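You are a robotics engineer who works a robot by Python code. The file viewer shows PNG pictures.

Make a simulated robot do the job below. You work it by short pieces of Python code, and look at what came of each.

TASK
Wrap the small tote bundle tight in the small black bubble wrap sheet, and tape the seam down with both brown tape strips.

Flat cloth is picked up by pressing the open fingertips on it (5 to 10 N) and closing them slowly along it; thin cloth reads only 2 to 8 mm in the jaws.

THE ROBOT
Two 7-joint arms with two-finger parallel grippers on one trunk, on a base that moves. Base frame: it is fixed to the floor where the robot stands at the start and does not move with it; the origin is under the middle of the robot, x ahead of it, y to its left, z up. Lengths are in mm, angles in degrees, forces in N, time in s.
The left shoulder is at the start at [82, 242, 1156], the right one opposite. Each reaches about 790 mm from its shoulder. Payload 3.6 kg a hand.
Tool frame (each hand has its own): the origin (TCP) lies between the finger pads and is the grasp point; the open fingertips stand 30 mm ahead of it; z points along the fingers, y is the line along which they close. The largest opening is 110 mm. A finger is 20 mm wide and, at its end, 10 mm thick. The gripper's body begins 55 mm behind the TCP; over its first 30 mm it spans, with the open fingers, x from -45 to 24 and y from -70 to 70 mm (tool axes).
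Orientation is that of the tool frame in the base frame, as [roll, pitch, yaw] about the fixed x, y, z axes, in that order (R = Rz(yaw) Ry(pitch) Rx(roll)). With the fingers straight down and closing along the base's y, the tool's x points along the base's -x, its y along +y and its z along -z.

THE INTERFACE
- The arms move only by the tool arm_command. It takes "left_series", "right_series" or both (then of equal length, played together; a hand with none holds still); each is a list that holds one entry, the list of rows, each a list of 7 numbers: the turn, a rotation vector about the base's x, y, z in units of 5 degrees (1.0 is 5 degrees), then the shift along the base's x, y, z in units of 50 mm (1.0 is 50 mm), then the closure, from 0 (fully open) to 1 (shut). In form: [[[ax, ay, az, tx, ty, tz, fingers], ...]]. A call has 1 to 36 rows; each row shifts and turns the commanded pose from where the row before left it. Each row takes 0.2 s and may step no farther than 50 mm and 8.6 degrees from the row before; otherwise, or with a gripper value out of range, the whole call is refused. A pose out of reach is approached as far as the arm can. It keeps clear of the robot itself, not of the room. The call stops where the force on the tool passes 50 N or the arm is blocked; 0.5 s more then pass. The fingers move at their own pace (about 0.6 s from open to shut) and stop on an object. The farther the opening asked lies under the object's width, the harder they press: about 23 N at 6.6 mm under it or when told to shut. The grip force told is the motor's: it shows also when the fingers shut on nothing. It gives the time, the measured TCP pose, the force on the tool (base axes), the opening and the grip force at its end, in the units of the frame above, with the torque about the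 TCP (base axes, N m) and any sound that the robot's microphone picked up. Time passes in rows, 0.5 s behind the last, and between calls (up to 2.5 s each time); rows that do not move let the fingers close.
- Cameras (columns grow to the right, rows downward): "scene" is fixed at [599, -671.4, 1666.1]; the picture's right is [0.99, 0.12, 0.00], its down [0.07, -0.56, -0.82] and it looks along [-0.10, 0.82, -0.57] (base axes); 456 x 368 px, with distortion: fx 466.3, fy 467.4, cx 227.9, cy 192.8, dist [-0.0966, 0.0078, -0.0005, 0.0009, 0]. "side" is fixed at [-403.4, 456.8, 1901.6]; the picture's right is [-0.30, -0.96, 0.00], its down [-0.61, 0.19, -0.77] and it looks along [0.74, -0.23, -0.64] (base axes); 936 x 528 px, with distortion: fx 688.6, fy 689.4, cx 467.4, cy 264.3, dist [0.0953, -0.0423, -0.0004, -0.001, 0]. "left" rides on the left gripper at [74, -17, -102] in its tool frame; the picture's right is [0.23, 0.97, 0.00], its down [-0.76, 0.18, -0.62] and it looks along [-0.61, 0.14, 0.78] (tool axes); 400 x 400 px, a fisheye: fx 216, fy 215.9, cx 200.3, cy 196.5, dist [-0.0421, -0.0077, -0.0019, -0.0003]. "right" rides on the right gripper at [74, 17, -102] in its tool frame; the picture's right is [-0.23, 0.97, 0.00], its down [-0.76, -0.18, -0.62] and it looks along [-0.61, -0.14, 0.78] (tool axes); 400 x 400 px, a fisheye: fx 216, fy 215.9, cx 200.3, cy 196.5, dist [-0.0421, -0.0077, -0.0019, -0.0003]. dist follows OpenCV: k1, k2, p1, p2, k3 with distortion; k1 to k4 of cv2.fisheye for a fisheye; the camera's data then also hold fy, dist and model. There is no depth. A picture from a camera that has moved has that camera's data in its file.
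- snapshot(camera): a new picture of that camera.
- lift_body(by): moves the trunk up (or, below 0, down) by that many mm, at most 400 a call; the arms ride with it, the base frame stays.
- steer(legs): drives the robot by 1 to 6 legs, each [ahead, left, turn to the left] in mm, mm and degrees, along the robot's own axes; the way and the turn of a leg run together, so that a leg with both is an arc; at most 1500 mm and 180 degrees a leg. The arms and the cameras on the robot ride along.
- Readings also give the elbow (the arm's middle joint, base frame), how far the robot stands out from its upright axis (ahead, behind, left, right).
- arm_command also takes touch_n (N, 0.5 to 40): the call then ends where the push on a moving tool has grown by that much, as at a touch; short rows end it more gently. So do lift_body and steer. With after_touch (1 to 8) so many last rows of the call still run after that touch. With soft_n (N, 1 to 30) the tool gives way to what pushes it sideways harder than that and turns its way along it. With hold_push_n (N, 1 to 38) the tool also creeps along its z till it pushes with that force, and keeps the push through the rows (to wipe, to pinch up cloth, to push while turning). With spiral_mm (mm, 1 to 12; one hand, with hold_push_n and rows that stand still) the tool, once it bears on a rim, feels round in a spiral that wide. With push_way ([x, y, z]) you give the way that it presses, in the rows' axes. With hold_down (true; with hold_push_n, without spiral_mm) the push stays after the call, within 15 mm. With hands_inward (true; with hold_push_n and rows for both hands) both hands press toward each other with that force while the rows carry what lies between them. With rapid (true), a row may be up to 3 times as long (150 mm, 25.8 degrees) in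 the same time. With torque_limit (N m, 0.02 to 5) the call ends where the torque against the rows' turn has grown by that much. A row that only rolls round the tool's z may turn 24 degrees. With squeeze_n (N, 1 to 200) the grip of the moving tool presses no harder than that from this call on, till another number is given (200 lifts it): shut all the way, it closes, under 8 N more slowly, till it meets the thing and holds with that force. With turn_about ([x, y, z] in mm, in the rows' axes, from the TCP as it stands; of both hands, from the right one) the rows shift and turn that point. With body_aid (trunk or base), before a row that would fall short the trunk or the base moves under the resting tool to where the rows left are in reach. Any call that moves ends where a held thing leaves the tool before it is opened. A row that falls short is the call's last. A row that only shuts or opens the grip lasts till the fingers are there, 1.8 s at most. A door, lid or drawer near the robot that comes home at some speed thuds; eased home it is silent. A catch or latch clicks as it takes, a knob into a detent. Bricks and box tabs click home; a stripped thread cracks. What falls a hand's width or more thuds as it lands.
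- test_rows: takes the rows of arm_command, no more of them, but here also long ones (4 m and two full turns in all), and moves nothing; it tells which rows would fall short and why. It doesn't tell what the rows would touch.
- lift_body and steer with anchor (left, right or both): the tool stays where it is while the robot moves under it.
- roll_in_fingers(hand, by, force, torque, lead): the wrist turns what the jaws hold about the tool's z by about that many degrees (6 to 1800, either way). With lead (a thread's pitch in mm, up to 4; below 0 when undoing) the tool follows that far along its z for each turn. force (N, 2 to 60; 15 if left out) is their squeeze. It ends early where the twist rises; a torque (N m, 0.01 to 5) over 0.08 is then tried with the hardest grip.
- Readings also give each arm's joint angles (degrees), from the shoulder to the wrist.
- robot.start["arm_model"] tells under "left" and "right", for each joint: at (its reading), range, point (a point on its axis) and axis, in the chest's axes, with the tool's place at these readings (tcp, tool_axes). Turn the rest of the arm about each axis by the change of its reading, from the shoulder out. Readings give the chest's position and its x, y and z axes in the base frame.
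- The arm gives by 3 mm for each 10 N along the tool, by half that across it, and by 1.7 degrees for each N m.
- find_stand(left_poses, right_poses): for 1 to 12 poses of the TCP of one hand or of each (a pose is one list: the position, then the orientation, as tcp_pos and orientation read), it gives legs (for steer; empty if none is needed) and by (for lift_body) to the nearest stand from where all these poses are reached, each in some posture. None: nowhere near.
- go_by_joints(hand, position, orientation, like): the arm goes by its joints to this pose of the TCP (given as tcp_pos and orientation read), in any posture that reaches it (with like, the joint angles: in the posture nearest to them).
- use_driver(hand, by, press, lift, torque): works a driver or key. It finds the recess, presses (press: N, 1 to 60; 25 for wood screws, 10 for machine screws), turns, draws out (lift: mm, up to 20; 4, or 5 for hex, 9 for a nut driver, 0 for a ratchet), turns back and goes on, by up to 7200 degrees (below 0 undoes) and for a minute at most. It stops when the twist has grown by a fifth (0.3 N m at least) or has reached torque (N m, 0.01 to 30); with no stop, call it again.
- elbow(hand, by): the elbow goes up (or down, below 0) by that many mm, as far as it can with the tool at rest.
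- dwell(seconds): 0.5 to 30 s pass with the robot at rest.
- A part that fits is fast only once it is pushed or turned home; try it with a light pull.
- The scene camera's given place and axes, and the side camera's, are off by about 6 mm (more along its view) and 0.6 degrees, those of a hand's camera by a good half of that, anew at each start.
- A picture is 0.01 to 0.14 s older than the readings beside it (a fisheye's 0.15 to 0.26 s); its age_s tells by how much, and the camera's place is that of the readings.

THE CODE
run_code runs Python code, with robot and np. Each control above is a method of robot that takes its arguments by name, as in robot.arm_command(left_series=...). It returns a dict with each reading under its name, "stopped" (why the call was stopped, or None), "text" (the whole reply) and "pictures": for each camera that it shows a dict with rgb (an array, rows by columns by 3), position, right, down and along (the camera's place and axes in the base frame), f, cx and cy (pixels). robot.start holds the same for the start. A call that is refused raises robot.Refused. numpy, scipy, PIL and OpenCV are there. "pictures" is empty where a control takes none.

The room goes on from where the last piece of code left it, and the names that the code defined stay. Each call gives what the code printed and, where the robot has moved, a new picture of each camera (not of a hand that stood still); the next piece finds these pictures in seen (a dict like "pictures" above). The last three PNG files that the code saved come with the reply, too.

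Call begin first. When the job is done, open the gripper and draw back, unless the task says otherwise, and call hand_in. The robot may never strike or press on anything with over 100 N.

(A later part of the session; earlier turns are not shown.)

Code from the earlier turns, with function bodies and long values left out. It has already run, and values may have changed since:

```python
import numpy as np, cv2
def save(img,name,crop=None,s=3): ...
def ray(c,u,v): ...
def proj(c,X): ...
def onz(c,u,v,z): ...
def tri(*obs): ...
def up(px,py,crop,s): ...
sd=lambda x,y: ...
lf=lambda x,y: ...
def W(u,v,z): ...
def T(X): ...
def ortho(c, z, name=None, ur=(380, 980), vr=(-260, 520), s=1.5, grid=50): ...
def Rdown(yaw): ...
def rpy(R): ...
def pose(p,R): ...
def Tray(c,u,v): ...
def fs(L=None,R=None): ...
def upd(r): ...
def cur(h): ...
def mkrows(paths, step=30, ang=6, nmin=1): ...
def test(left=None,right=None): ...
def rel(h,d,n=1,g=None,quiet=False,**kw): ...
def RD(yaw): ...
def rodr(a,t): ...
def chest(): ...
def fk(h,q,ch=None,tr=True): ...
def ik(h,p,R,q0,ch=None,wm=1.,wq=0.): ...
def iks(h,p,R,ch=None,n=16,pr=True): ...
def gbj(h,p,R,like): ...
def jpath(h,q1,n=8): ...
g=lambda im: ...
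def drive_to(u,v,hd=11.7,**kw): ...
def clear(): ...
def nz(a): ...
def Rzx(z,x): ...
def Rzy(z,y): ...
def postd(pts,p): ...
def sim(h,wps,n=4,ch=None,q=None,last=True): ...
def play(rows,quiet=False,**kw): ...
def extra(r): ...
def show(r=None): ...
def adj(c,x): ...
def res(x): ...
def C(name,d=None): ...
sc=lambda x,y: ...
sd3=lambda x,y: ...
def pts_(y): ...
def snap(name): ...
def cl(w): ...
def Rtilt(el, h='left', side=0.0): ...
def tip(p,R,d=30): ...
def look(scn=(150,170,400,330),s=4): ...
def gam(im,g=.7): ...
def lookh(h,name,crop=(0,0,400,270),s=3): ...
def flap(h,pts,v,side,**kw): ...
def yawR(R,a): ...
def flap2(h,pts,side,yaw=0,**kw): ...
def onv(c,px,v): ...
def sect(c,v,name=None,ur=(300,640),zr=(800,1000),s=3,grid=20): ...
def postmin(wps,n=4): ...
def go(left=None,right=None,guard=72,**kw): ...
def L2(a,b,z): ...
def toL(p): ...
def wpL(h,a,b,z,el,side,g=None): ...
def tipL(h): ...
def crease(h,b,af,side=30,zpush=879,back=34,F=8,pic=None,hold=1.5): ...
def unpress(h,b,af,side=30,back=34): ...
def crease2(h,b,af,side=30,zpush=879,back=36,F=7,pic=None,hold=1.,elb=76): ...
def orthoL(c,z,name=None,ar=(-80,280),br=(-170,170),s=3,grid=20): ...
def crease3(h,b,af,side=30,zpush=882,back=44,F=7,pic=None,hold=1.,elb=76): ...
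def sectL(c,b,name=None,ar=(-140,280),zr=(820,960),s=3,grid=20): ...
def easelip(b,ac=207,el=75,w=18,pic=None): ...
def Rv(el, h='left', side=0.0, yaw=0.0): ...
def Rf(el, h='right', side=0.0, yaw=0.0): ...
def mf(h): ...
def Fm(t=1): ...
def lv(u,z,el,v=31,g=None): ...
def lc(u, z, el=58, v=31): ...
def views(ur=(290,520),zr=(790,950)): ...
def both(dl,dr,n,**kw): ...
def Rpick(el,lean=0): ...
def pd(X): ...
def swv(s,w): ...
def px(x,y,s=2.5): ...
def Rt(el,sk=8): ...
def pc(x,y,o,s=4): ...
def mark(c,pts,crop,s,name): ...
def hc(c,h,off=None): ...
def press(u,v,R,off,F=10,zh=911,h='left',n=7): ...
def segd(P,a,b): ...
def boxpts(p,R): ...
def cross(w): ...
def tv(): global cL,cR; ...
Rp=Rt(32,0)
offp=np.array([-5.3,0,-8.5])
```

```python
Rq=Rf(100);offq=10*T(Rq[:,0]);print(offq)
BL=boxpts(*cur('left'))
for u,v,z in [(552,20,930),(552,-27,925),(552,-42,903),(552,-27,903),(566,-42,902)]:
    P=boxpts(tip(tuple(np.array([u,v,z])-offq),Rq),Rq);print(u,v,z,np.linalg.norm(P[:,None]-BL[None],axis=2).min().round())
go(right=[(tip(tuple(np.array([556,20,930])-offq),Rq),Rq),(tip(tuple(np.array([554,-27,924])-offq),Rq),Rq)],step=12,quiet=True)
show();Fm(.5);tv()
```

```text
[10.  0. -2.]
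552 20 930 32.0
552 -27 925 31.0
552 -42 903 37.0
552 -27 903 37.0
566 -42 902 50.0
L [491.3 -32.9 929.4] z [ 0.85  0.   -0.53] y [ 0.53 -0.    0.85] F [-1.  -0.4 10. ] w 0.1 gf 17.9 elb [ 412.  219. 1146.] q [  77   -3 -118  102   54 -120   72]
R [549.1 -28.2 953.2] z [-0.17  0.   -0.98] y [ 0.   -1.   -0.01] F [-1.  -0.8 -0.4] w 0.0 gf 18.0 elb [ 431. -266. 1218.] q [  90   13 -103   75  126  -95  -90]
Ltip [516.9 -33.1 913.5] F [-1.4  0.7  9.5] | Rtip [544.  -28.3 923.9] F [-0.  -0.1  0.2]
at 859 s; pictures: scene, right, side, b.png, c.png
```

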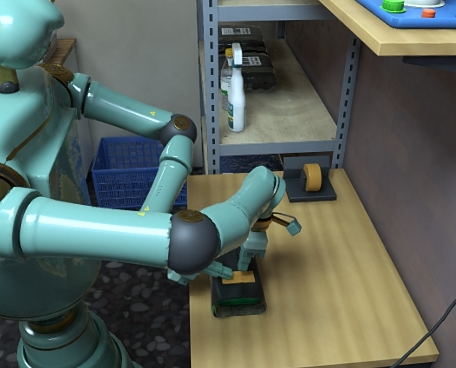

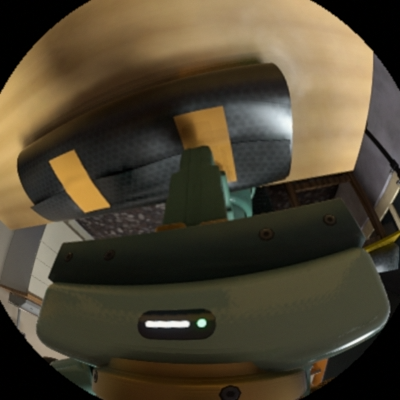

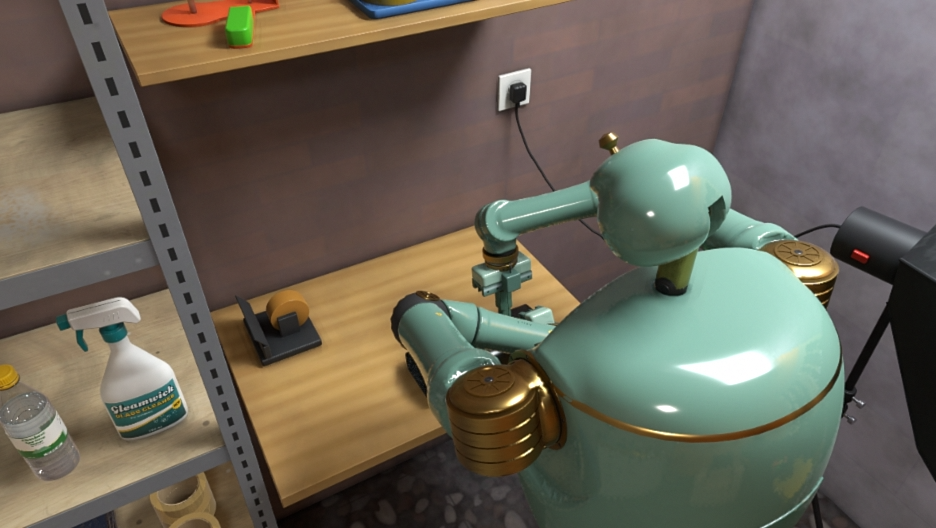

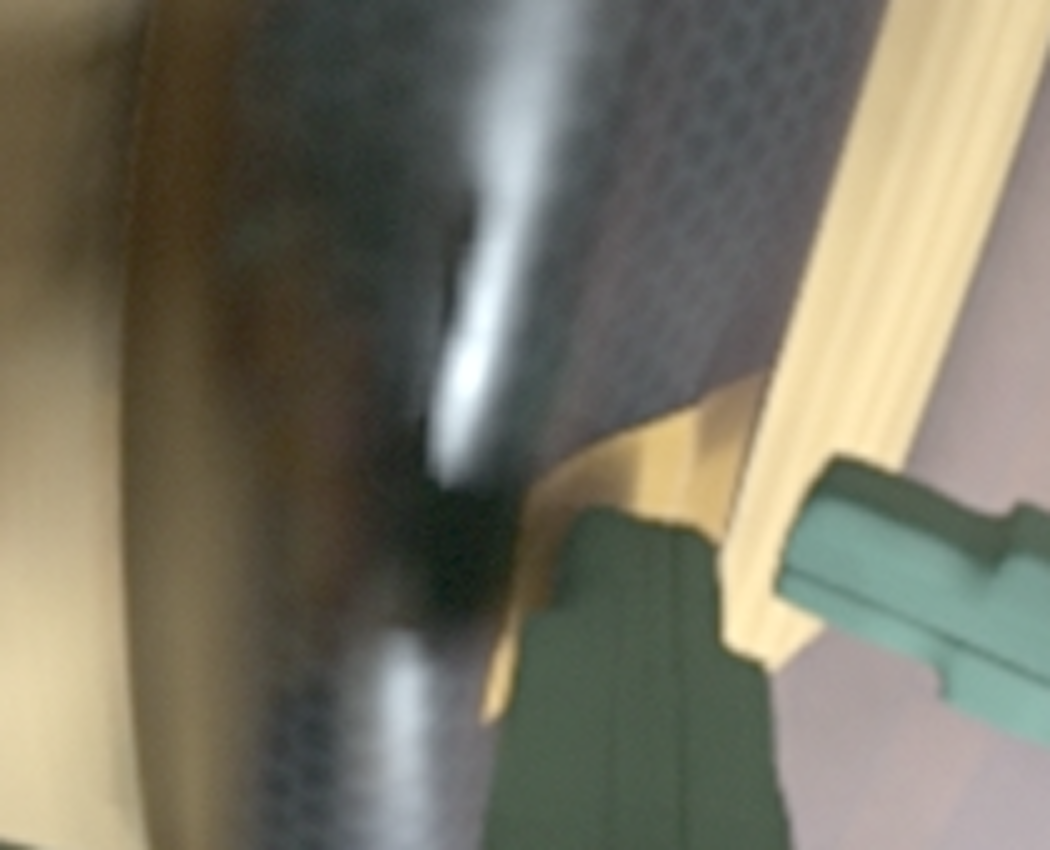

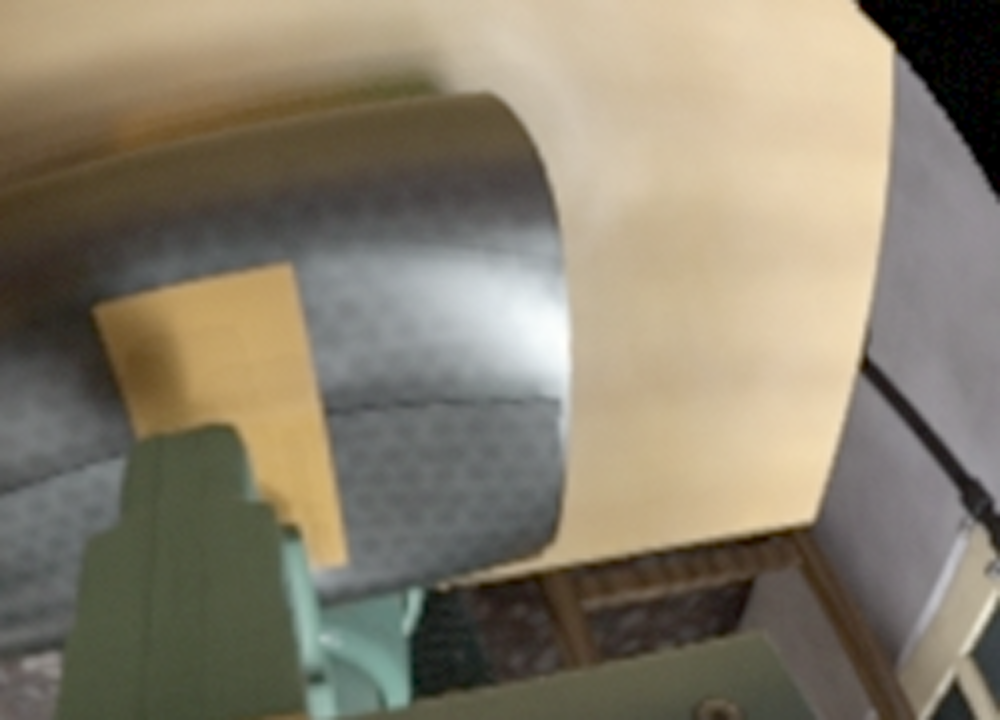

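```python
for u,v in [(549,-28),(549,-41),(558,-41),(558,-28),(567,-28),(567,-41)]:
    press(u,v,Rq,offq,F=10,zh=912,h='right',n=8)
r=rel('right',(0,0,14),2,quiet=True)
Fm(.5);tv()
```

```text
pressed [549.6 -28.1 902.4] [-0.9 -1.2  6.9] 
pressed [546.7 -41.2 901. ] [-1.7 -1.8  9.8] 
pressed [559.1 -42.3 902. ] [-1.7 -1.6 11. ] 
pressed [558.1 -29.2 902.2] [-1.4 -2.   9.7] 
pressed [567.7 -26.7 901. ] [-0.5 -2.4 10.5] 
pressed [567.6 -43.  902.1] [-0.9 -1.  10.3] 
Ltip [517.2 -34.7 912.9] F [-1.4 -0.1  9. ] | Rtip [556.  -42.3 923.7] F [-0.3  0.2  0.2]
at 880 s; pictures: scene, right, side, b.png, c.png
```

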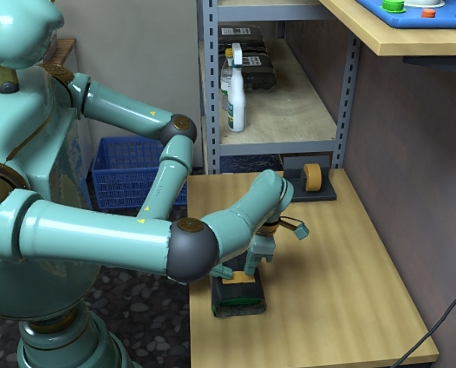

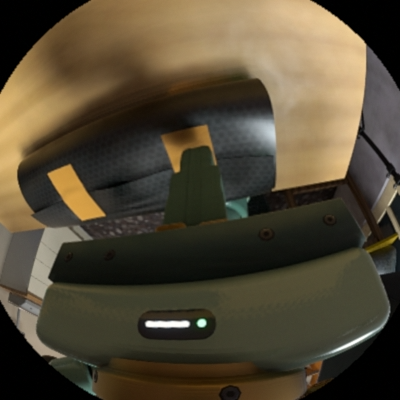

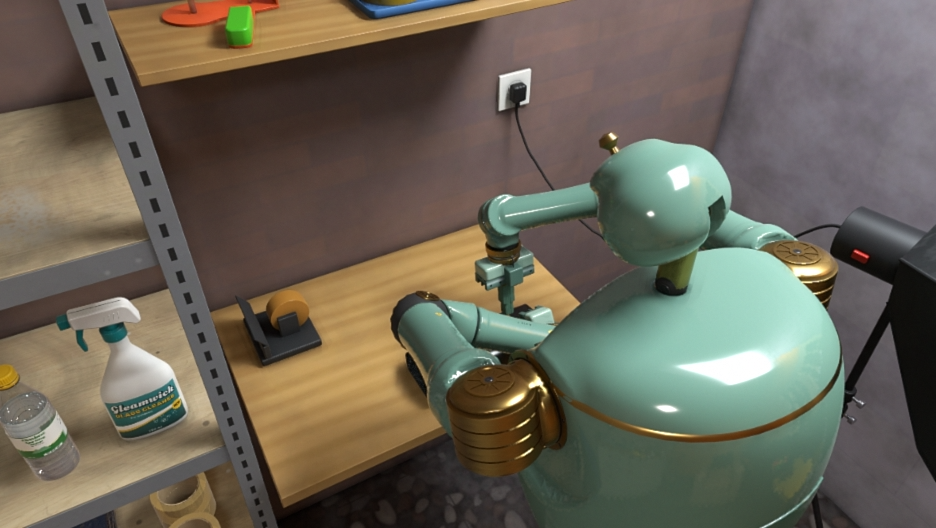

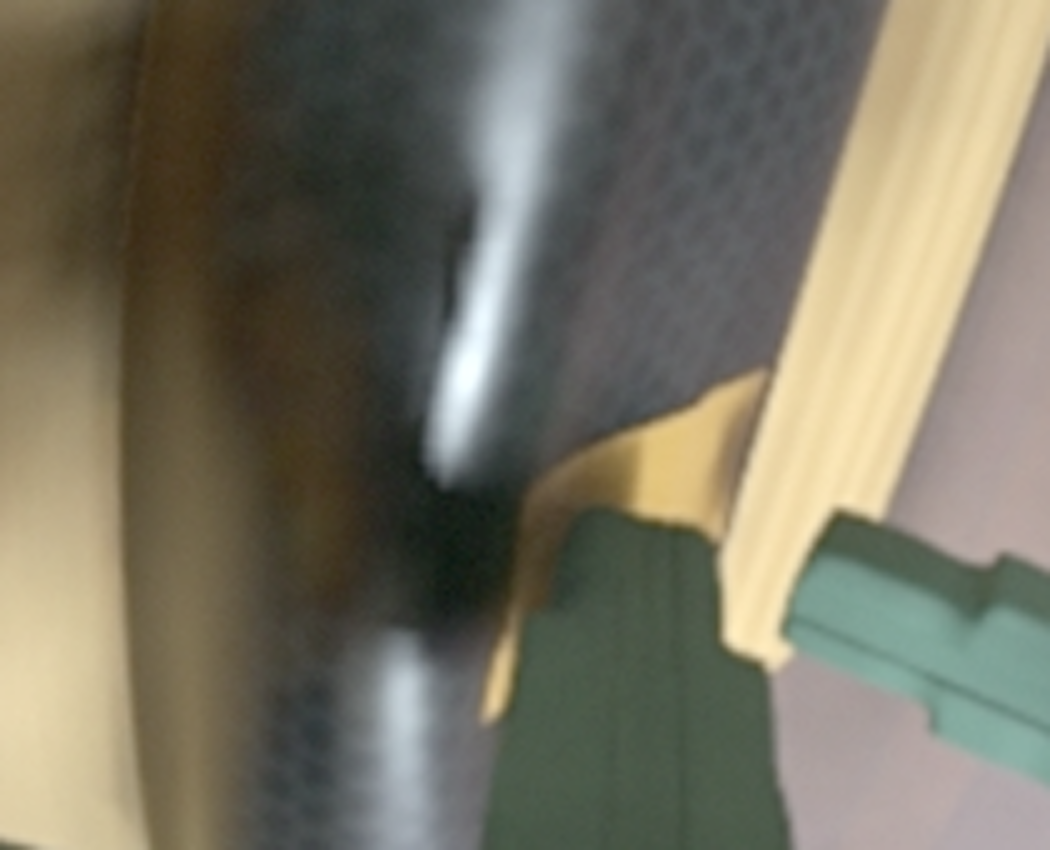

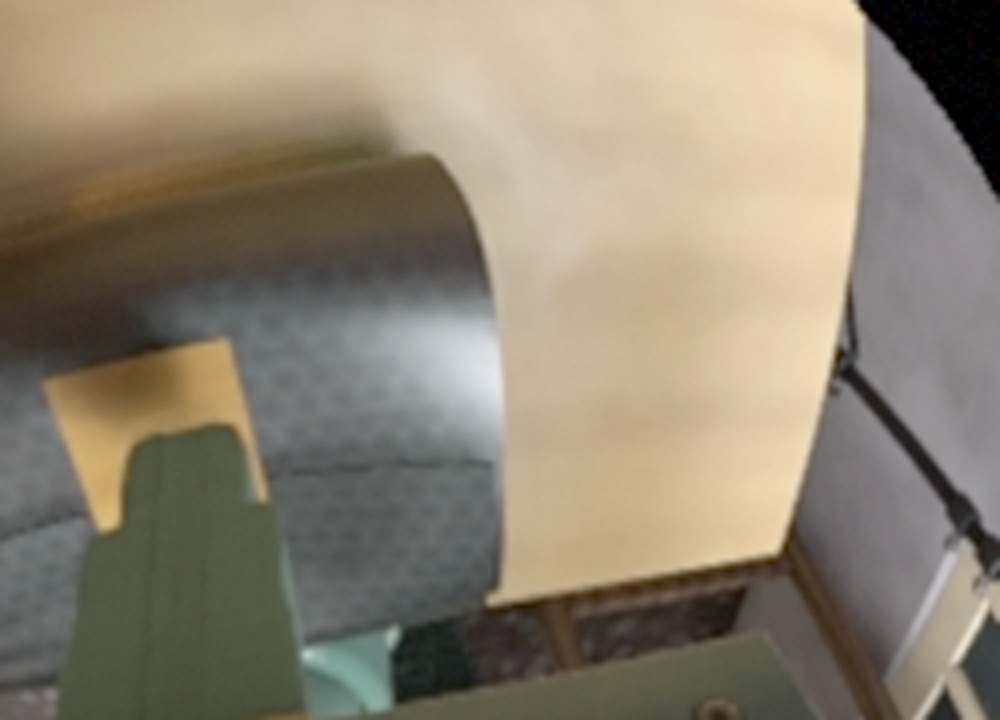

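```python
r=rel('right',(25,10,25),3,quiet=True)
r=rel('left',(0,0,6),2,quiet=True)
r=rel('left',(-8,0,18),2,quiet=True)
Fm(3);tv();look()
w=[(tip((505,60,945),Rp),Rp),(tip((505,200,950),Rp),Rp)]
cross(w);print(test(left=w)['text'][:300]);print(postmin(w))
```

```text
Ltip [509.9 -33.6 933.4] F [-0.2 -0.1  0.2] | Rtip [582.8 -31.9 949.4] F [-0.1 -0.1  0. ]
[505.  60. 945.] forearm 155.0 upper 238.0 hand 96.0
[505. 200. 950.] forearm 235.0 upper 364.0 hand 174.0
every row is in reach
every row is in reach
(np.float64(156.83408430567636), 0.006085364525982086)
at 885 s; pictures: scene, right, left, side, b.png, c.png, a.png
```

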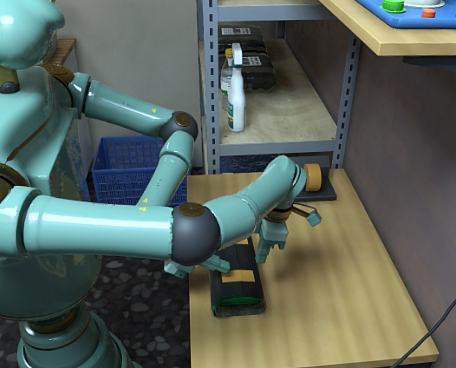

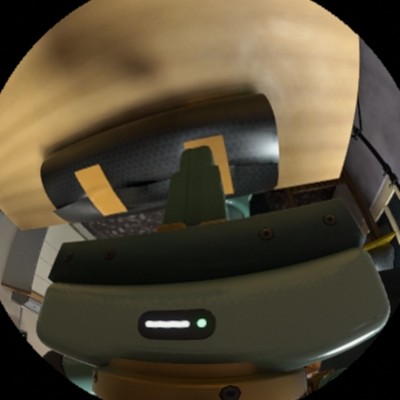

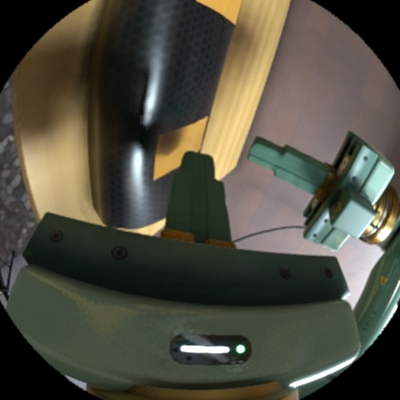

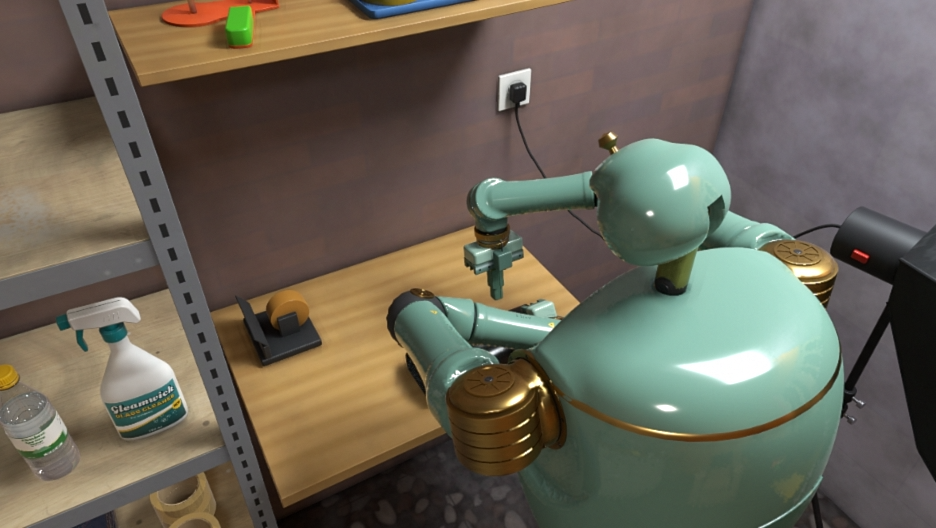

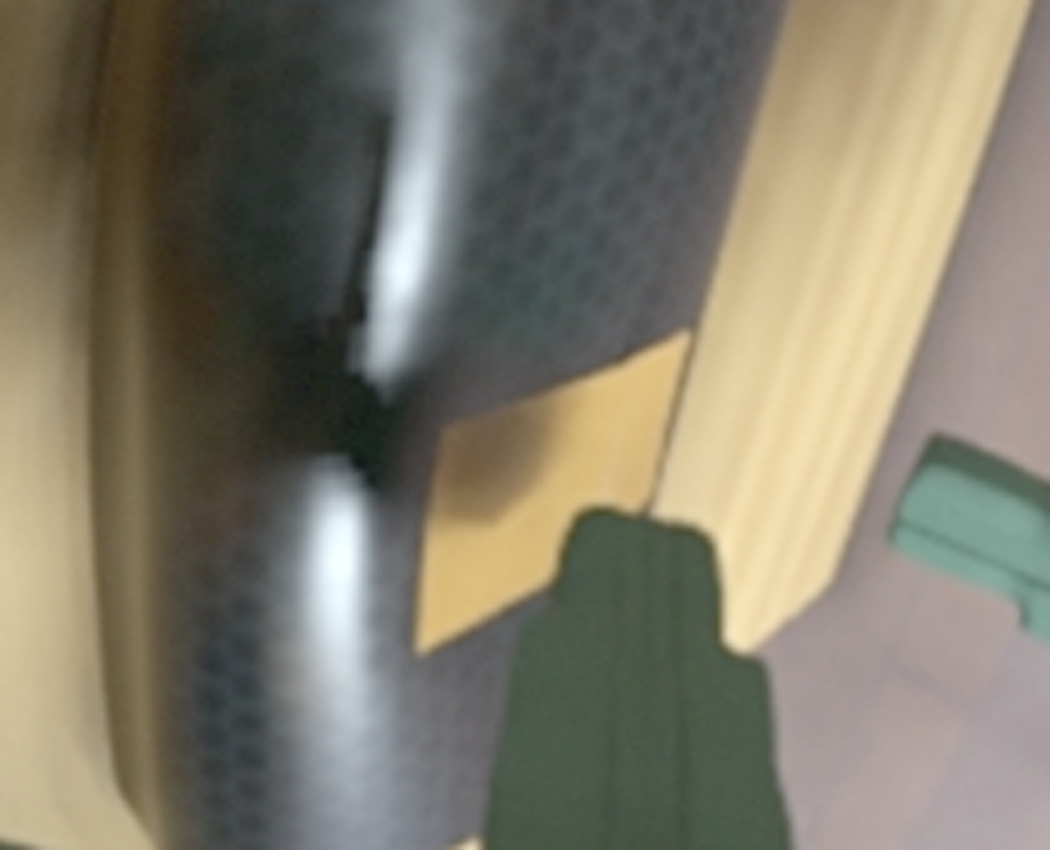

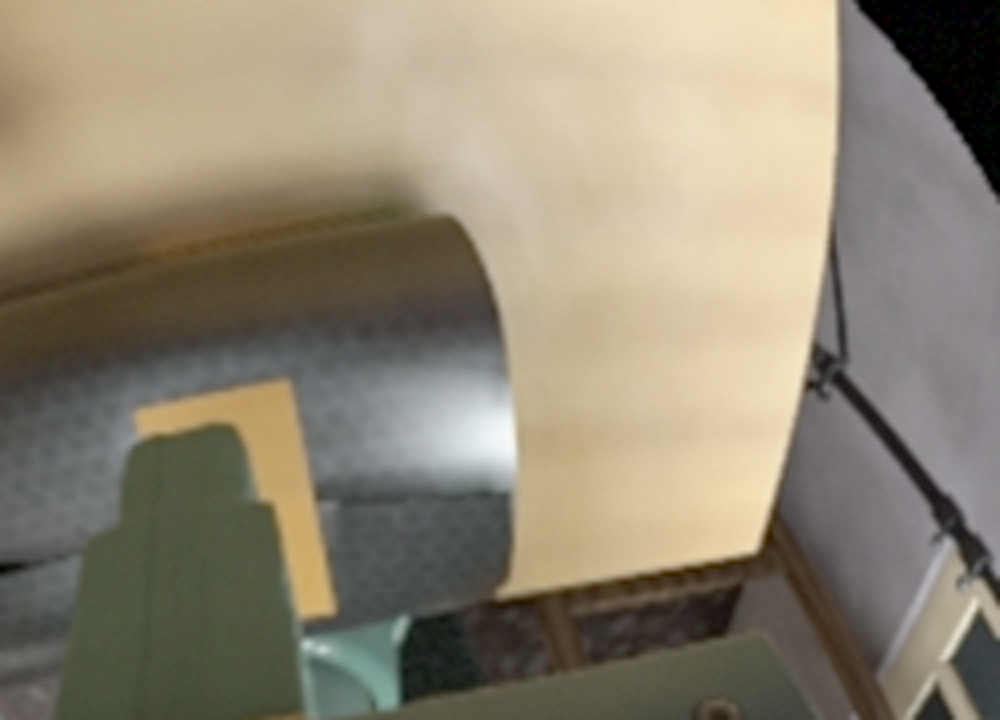

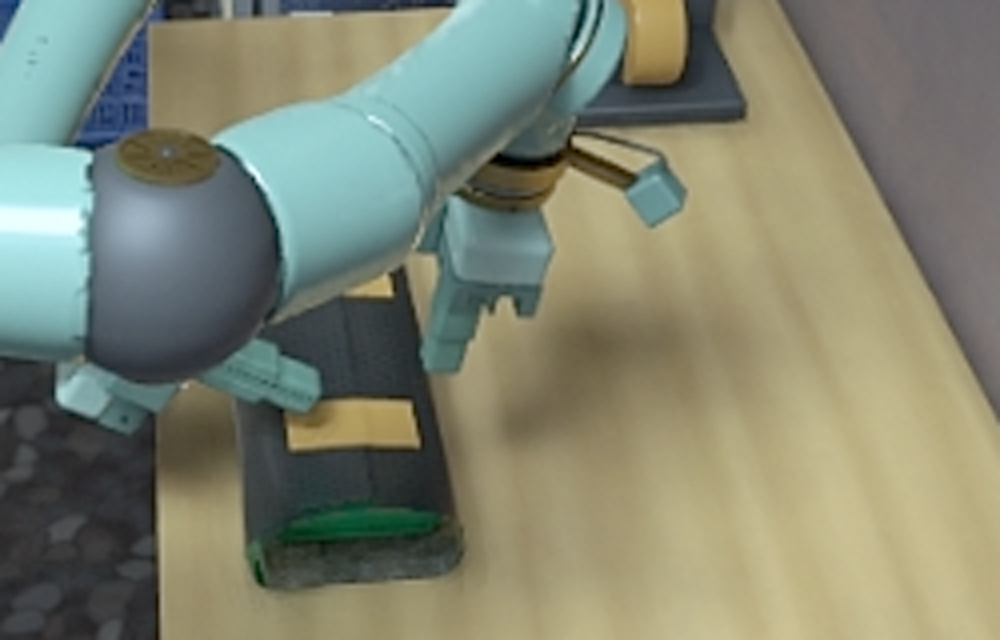

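```python
go(left=[(tip((505,-20,948),Rp),Rp),(tip((505,60,950),Rp),Rp),(tip((505,200,955),Rp),Rp)],step=25,quiet=True)
R=Rf(90)
w=[(tip((540,-10,965),Rf(95)),Rf(95)),(tip((500,32,960),R),R)]
print(test(right=w)['text'][:300])
go(right=w,step=20,quiet=True)
show()
c=lookh('right','c.png',(20,20,380,220),3);look()
```

```text
every row is in reach
every row is in reach
L [480.7 199.1 971. ] z [ 0.85  0.   -0.53] y [0.53 0.   0.85] F [-0.7  0.5 -0.1] w 0.1 gf 17.8 elb [ 358.  454. 1201.] q [  86   44 -127  137   30 -108   61]
R [500.6  30.8 989.4] z [-0. -0. -1.] y [-0.01 -1.    0.  ] F [0.7 0.4 0.5] w 0.0 gf 17.9 elb [ 436. -246. 1239.] q [  93    9 -102   91  116  -94  -69]
at 890 s; pictures: scene, right, left, side, c.png, a.png
```

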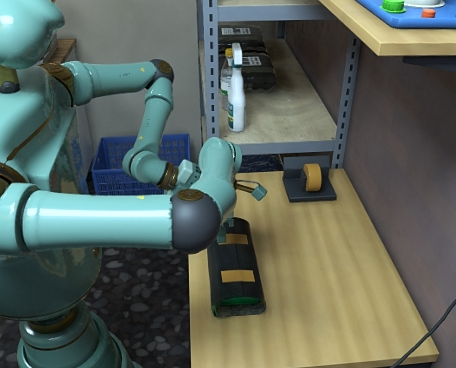

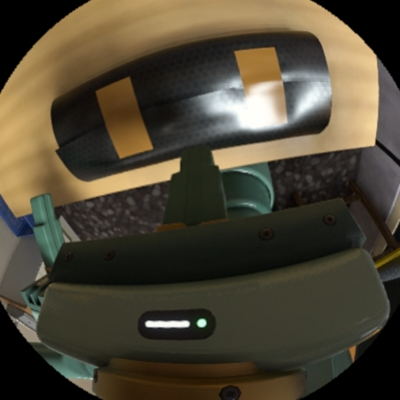

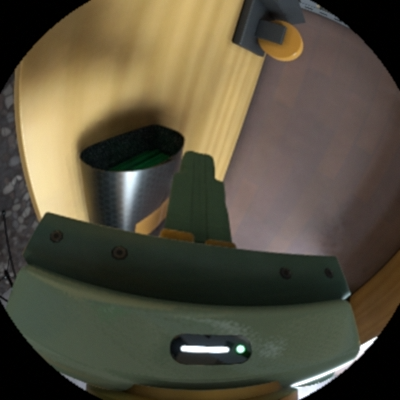

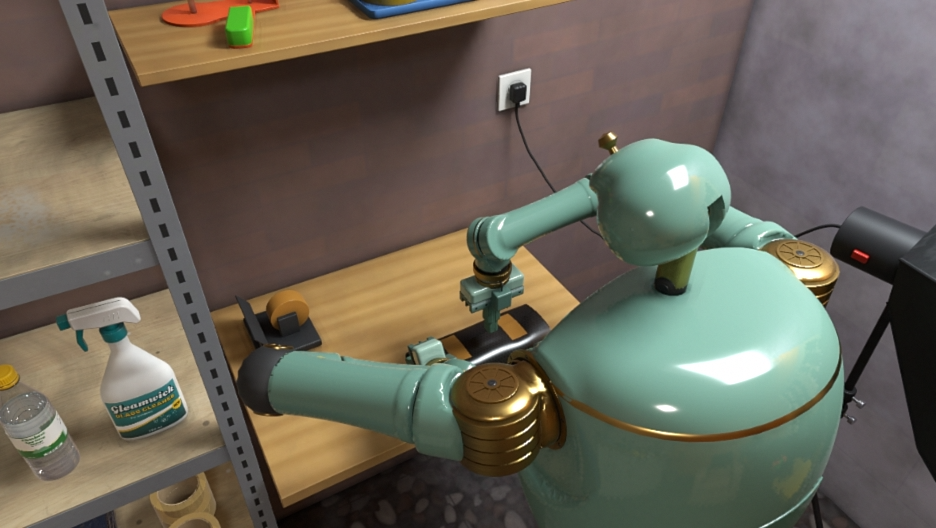

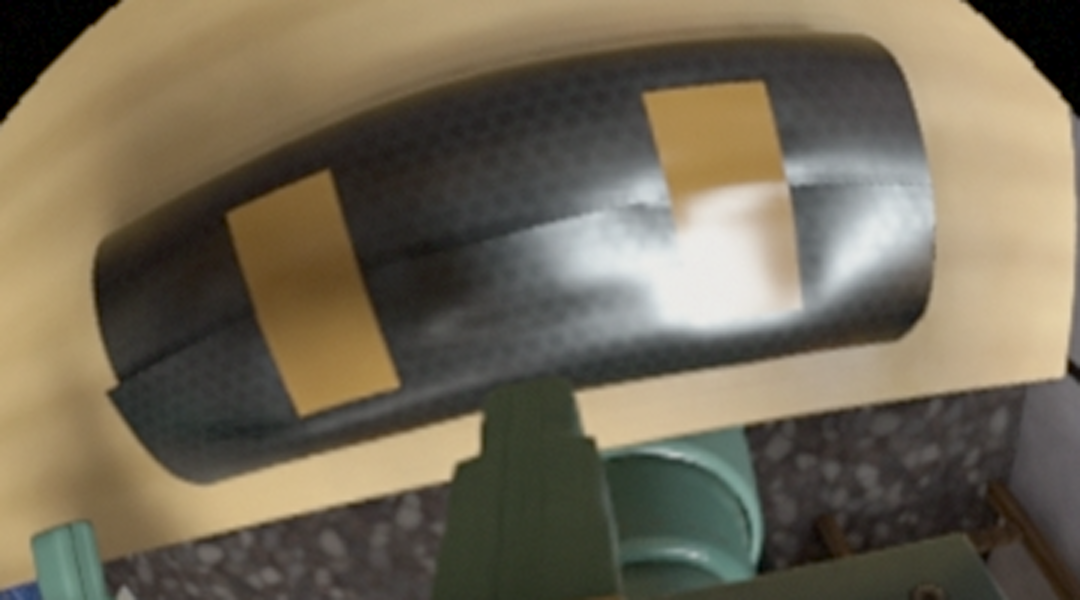

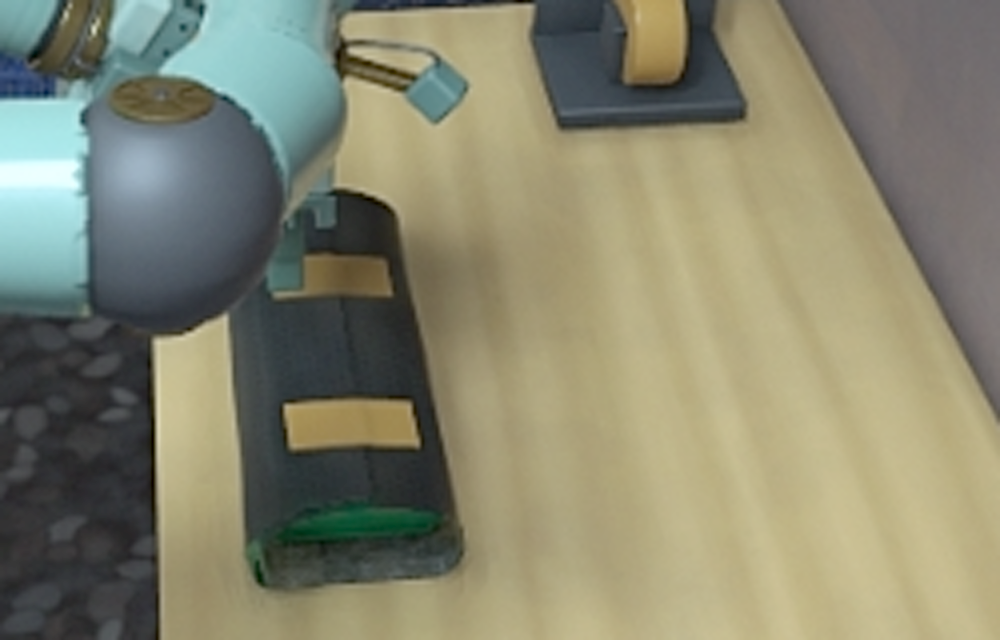

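```python
cc=hc(c,'right')
for n,p in dict(t1_farL=(227,213),t1_farR=(330,170),t1_nearL=(301,416),t1_nearR=(400,386),t2_farL=(643,94),t2_farR=(764,81),t2_nearR=(802,308),seamL=(120,385),seam1=(363,268),seam2=(668,203),seam3=(789,186),seamR=(930,183)).items():
    q=(20+(p[0]+.5)/3-.5,20+(p[1]+.5)/3-.5)
    try: print(n,T(onz(cc,q,907)).round(1))
    except Exception as e: print(n,e)
```

```text
t1_farL onz() missing 1 required positional argument: 'z'
t1_farR onz() missing 1 required positional argument: 'z'
t1_nearL onz() missing 1 required positional argument: 'z'
t1_nearR onz() missing 1 required positional argument: 'z'
t2_farL onz() missing 1 required positional argument: 'z'
t2_farR onz() missing 1 required positional argument: 'z'
t2_nearR onz() missing 1 required positional argument: 'z'
seamL onz() missing 1 required positional argument: 'z'
seam1 onz() missing 1 required positional argument: 'z'
seam2 onz() missing 1 required positional argument: 'z'
seam3 onz() missing 1 required positional argument: 'z'
seamR onz() missing 1 required positional argument: 'z'
at 890 s; pictures: none, as the robot has not moved
```

```python
for n,p in dict(t1_farL=(227,213),t1_farR=(330,170),t1_nearL=(301,416),t1_nearR=(400,386),t2_farL=(643,94),t2_farR=(764,81),t2_nearR=(802,308),seamL=(120,385),seam1=(363,268),seam2=(668,203),seam3=(789,186),seamR=(930,183)).items():
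    q=(20+(p[0]+.5)/3-.5,20+(p[1]+.5)/3-.5)
    print(n,T(onz(cc,q[0],q[1],907)).round(1))
R=Rf(90)
w=[(tip((u,v,z),R),R) for u,v,z in [(505,-28,915),(505,-42,902),(562,-42,902),(562,100,915),(562,102,902),(505,102,902),(505,86,915)]]
print(test(right=w)['text'][:300])
```

```text
t1_farL [569.4 109.4 907. ]
t1_farR [569.1  73.7 907. ]
t1_nearL [495.1 112.8 907. ]
t1_nearR [495.8  75.7 907. ]
t2_farL [568.  -15.6 907. ]
t2_farR [568.7 -51.1 907. ]
t2_nearR [495.3 -53.5 907. ]
seamL [530.5 179.3 907. ]
seam1 [536.6  73.9 907. ]
seam2 [534.4 -16.1 907. ]
seam3 [535.3 -53.3 907. ]
seamR [ 534.9 -104.5  907. ]
every row is in reach
every row is in reach
at 890 s; pictures: scene, side
```

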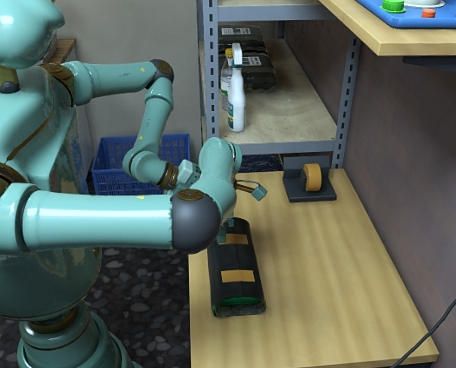

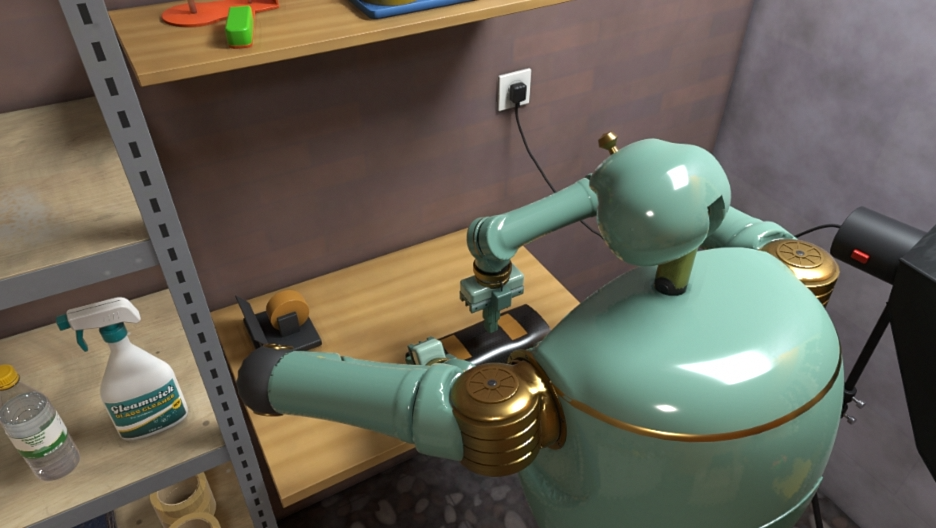

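```python
go(left=[(tip((500,235,965),Rp),Rp)],step=25,quiet=True)
clear()
R=Rf(90);o0=np.zeros(3)
go(right=(tip((524,-27,925),R),R),step=20,quiet=True)
for u,v in [(524,-27),(524,-42),(547,-42),(547,-26),(561,-26),(561,-42)]:
    press(u,v,R,o0,F=14,zh=912,h='right',n=8)
r=rel('right',(0,0,6),1,quiet=True)
go(right=(tip((505,-42,922),R),R),step=20,quiet=True)
for u,v in [(505,-43),(505,-27)]:
    press(u,v,R,o0,F=14,zh=912,h='right',n=8)
go(right=(tip((500,0,950),R),R),step=20,quiet=True)
c=lookh('right','c.png',(20,20,380,220),3)
```

```text
post dist (axis) 170.0
 right min v -244.0
pressed [526.1 -28.2 904.7] [-1.4 -2.5 13.7] 
pressed [522.9 -40.7 904.8] [-1.5 -1.4 13.3] 
pressed [548.  -41.9 903.9] [-1.6 -1.6 15. ] 
pressed [547.6 -24.5 903.7] [-0.2 -1.  13.4] 
pressed [561.  -24.9 901.2] [-0.2 -0.2 13.5] 
pressed [563.2 -41.1 902.4] [-0.6 -1.5 15.8] 
pressed [503.9 -40.8 905.7] [-1.3 -2.  13.2] 
pressed [504.3 -26.2 905.9] [-1.5 -2.  13.3]
at 923 s; pictures: scene, right, left, side, c.png
```

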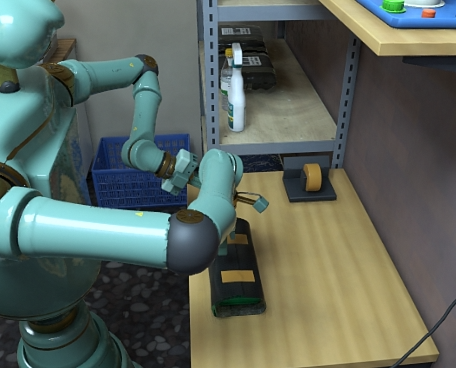

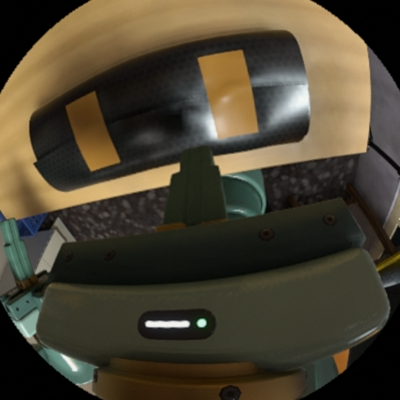

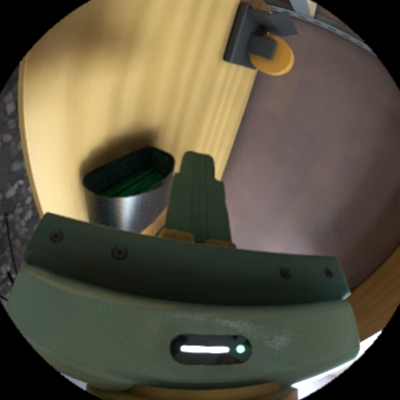

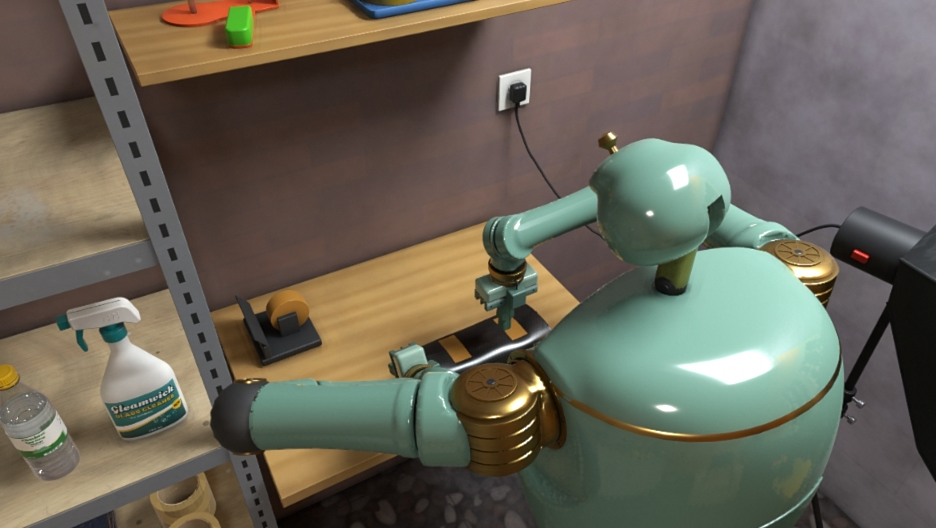

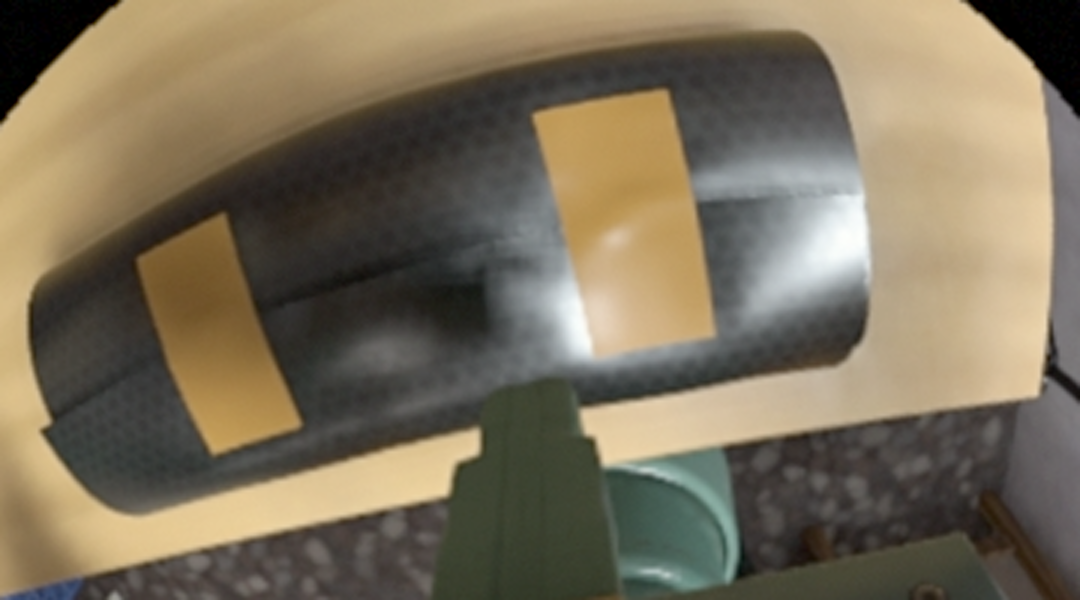

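```python
BL=boxpts(*cur('left'))
for u,v,z in [(505,102,925),(505,102,903),(561,102,903)]:
    P=boxpts(tip((u,v,z),R),R);print(u,v,z,np.linalg.norm(P[:,None]-BL[None],axis=2).min().round())
go(right=(tip((524,85,928),R),R),step=20,quiet=True)
for u,v in [(524,85),(524,101),(547,101),(547,84),(561,84),(561,100)]:
    press(u,v,R,o0,F=14,zh=913,h='right',n=8)
r=rel('right',(0,0,8),1,quiet=True)
go(right=(tip((505,101,924),R),R),step=20,quiet=True)
for u,v in [(505,102),(505,86)]:
    press(u,v,R,o0,F=14,zh=913,h='right',n=8)
go(right=[(tip((505,86,935),R),R),(tip((500,60,955),R),R)],step=20,quiet=True)
c=lookh('right','c.png',(20,20,380,220),3)
```

```text
505 102 925 43.0
505 102 903 47.0
561 102 903 88.0
pressed [523.6  84.7 905.1] [-1.1 -0.9 14.7] 
pressed [524.1 101.1 904.6] [-0.4 -0.4 12.4] 
pressed [547.4 101.8 903.4] [ 0.3 -2.4 13.4] 
pressed [545.9  86.5 902.4] [-0.4 -0.4 13.3] 
pressed [560.5  84.5 903.2] [-0.3 -1.4 13.4] 
pressed [560.4  99.2 903.5] [ 0.8 -0.5 13.8] 
pressed [506.  103.5 905.5] [-1.9 -0.5 12.2] 
pressed [503.7  86.8 904.5] [-1.6 -0.2 13.8]
at 954 s; pictures: scene, right, side, c.png
```

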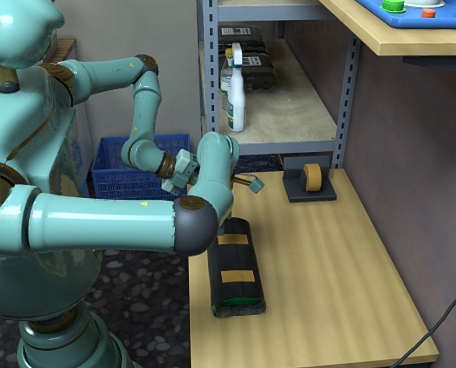

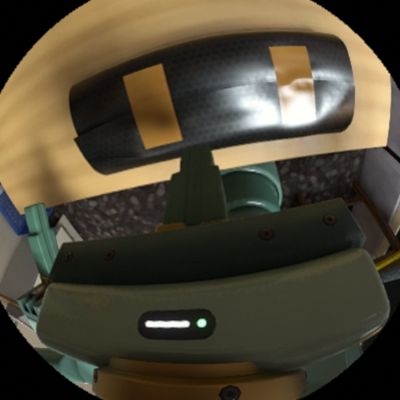

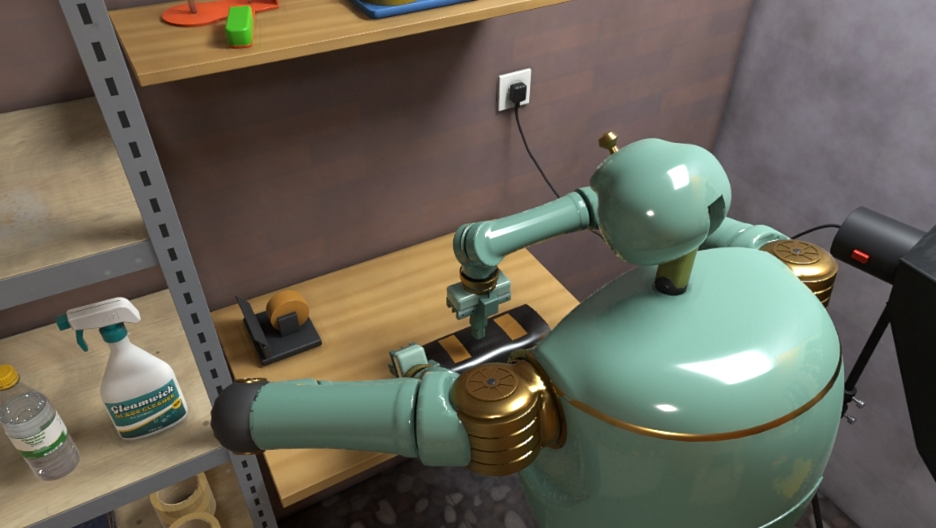

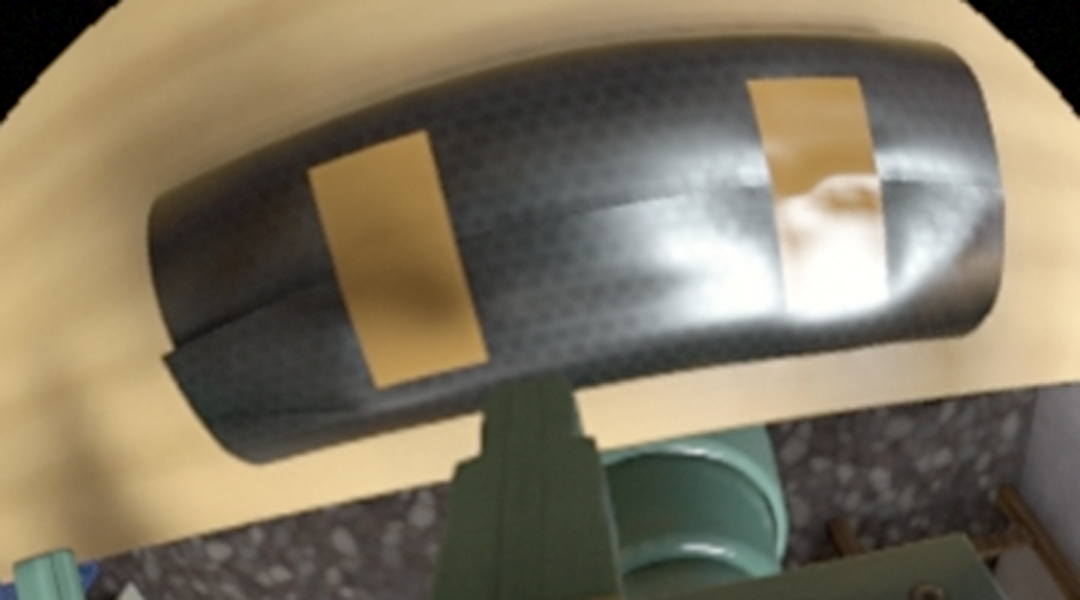

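```python
go(right=[(tip((510,20,990),R),R),(tip((520,-70,1010),R),R)],step=25,quiet=True)
Rs=Rtilt(90,'left',50)
w=[(tip((530,190,965),Rtilt(55,'left',15)),Rtilt(55,'left',15)),(tip((535,195,950),Rs),Rs),(tip((535,200,885),Rs),Rs)]
print(test(left=w)['text'][:400]);print(postmin(w));cross(w)
sim('left',w)
```

```text
every row is in reach
every row is in reach
(np.float64(96.33161618600771), 0.010201969366985409)
[530. 190. 965.] forearm 247.0 upper 453.0 hand 174.0
[535. 195. 950.] forearm 313.0 upper 551.0 hand 238.0
[535. 200. 885.] forearm 355.0 upper 580.0 hand 266.0
l [513. 198. 989.] err 0.0 margin 5 post 177 elb [ 285.  508. 1165.] wrist [ 408.  247. 1139.] [ 65  58 -81 129  58 -73   4]
l [535. 218. 969.] err 0.0 margin 21 post 103 elb [ 275.  489. 1111.] wrist [ 535.  364. 1091.] [ 48  52 -52  92 131 -78 -48]
l [535. 223. 904.] err 0.0 margin 36 post 107 elb [ 257.  446. 1046.] wrist [ 535.  369. 1026.] [ 33  40 -33  84 121 -89 -51]
at 956 s; pictures: scene, right, side
```

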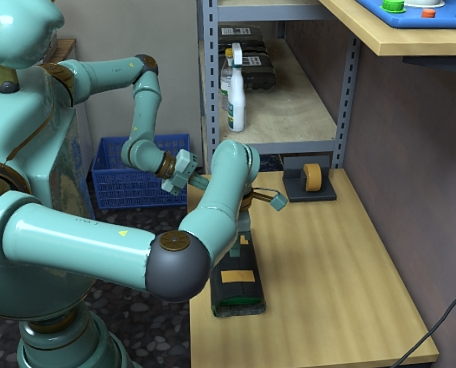

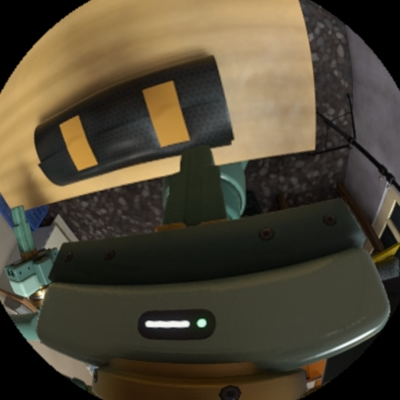

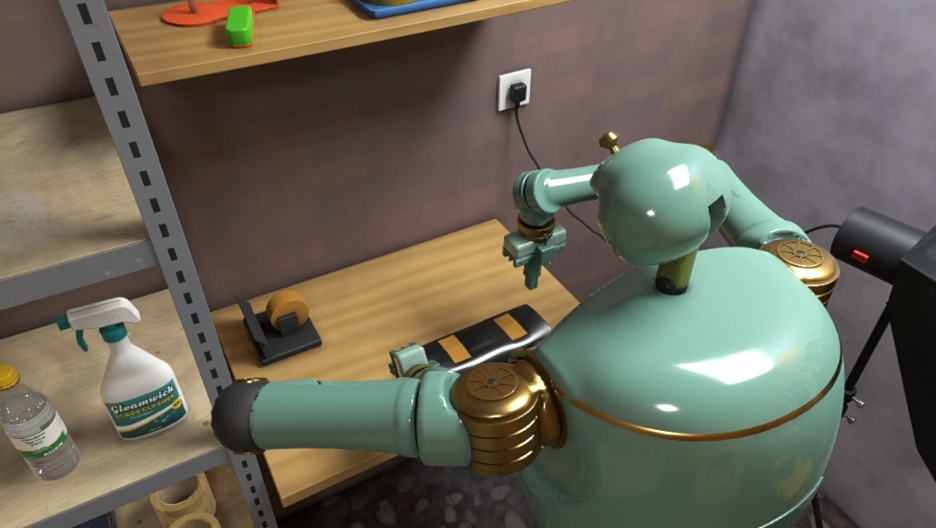

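```python
w=[(tip((530,195,968),Rtilt(55,'left',15)),Rtilt(55,'left',15)),(tip((535,195,950),Rs),Rs)]
go(left=w,step=20,ang=5,quiet=True)
clear();show()
r=rel('left',(0,0,0),2,g=0.0,quiet=True)
go(left=[(tip((535,208,925),Rs),Rs),(tip((535,208,885),Rs),Rs)],step=15,quiet=True)
clear();Fm(1)
c=lookh('left','b.png',(90,60,310,230),5)
sect(hc(c,'left'),176,'c.png',(450,620),(835,935),6,10);
```

```text
post dist (axis) 92.0
 right min v -340.0
L [535.2 216.  967.4] z [ 0.   -0.77 -0.64] y [1. 0. 0.] F [0.  1.1 1. ] w 0.1 gf 18.2 elb [ 308.  504. 1205.] q [  82   57 -102   92  151  -54  -70]
R [ 522.2  -71.8 1039.7] z [ 0. -0. -1.] y [ 0. -1.  0.] F [ 0.3 -0.5  0.2] w 0.0 gf 18.4 elb [ 416. -341. 1244.] q [  93   27  -92  101  121 -106  -72]
 post dist (axis) 90.0
 right min v -341.0
Ltip [533.3 208.2 885.5] F [-0.1 -0.2  0. ] | Rtip [ 522.4  -72.1 1009.8] F [ 0.1 -0.1 -0.2]
at 963 s; pictures: scene, left, side, b.png, c.png
```

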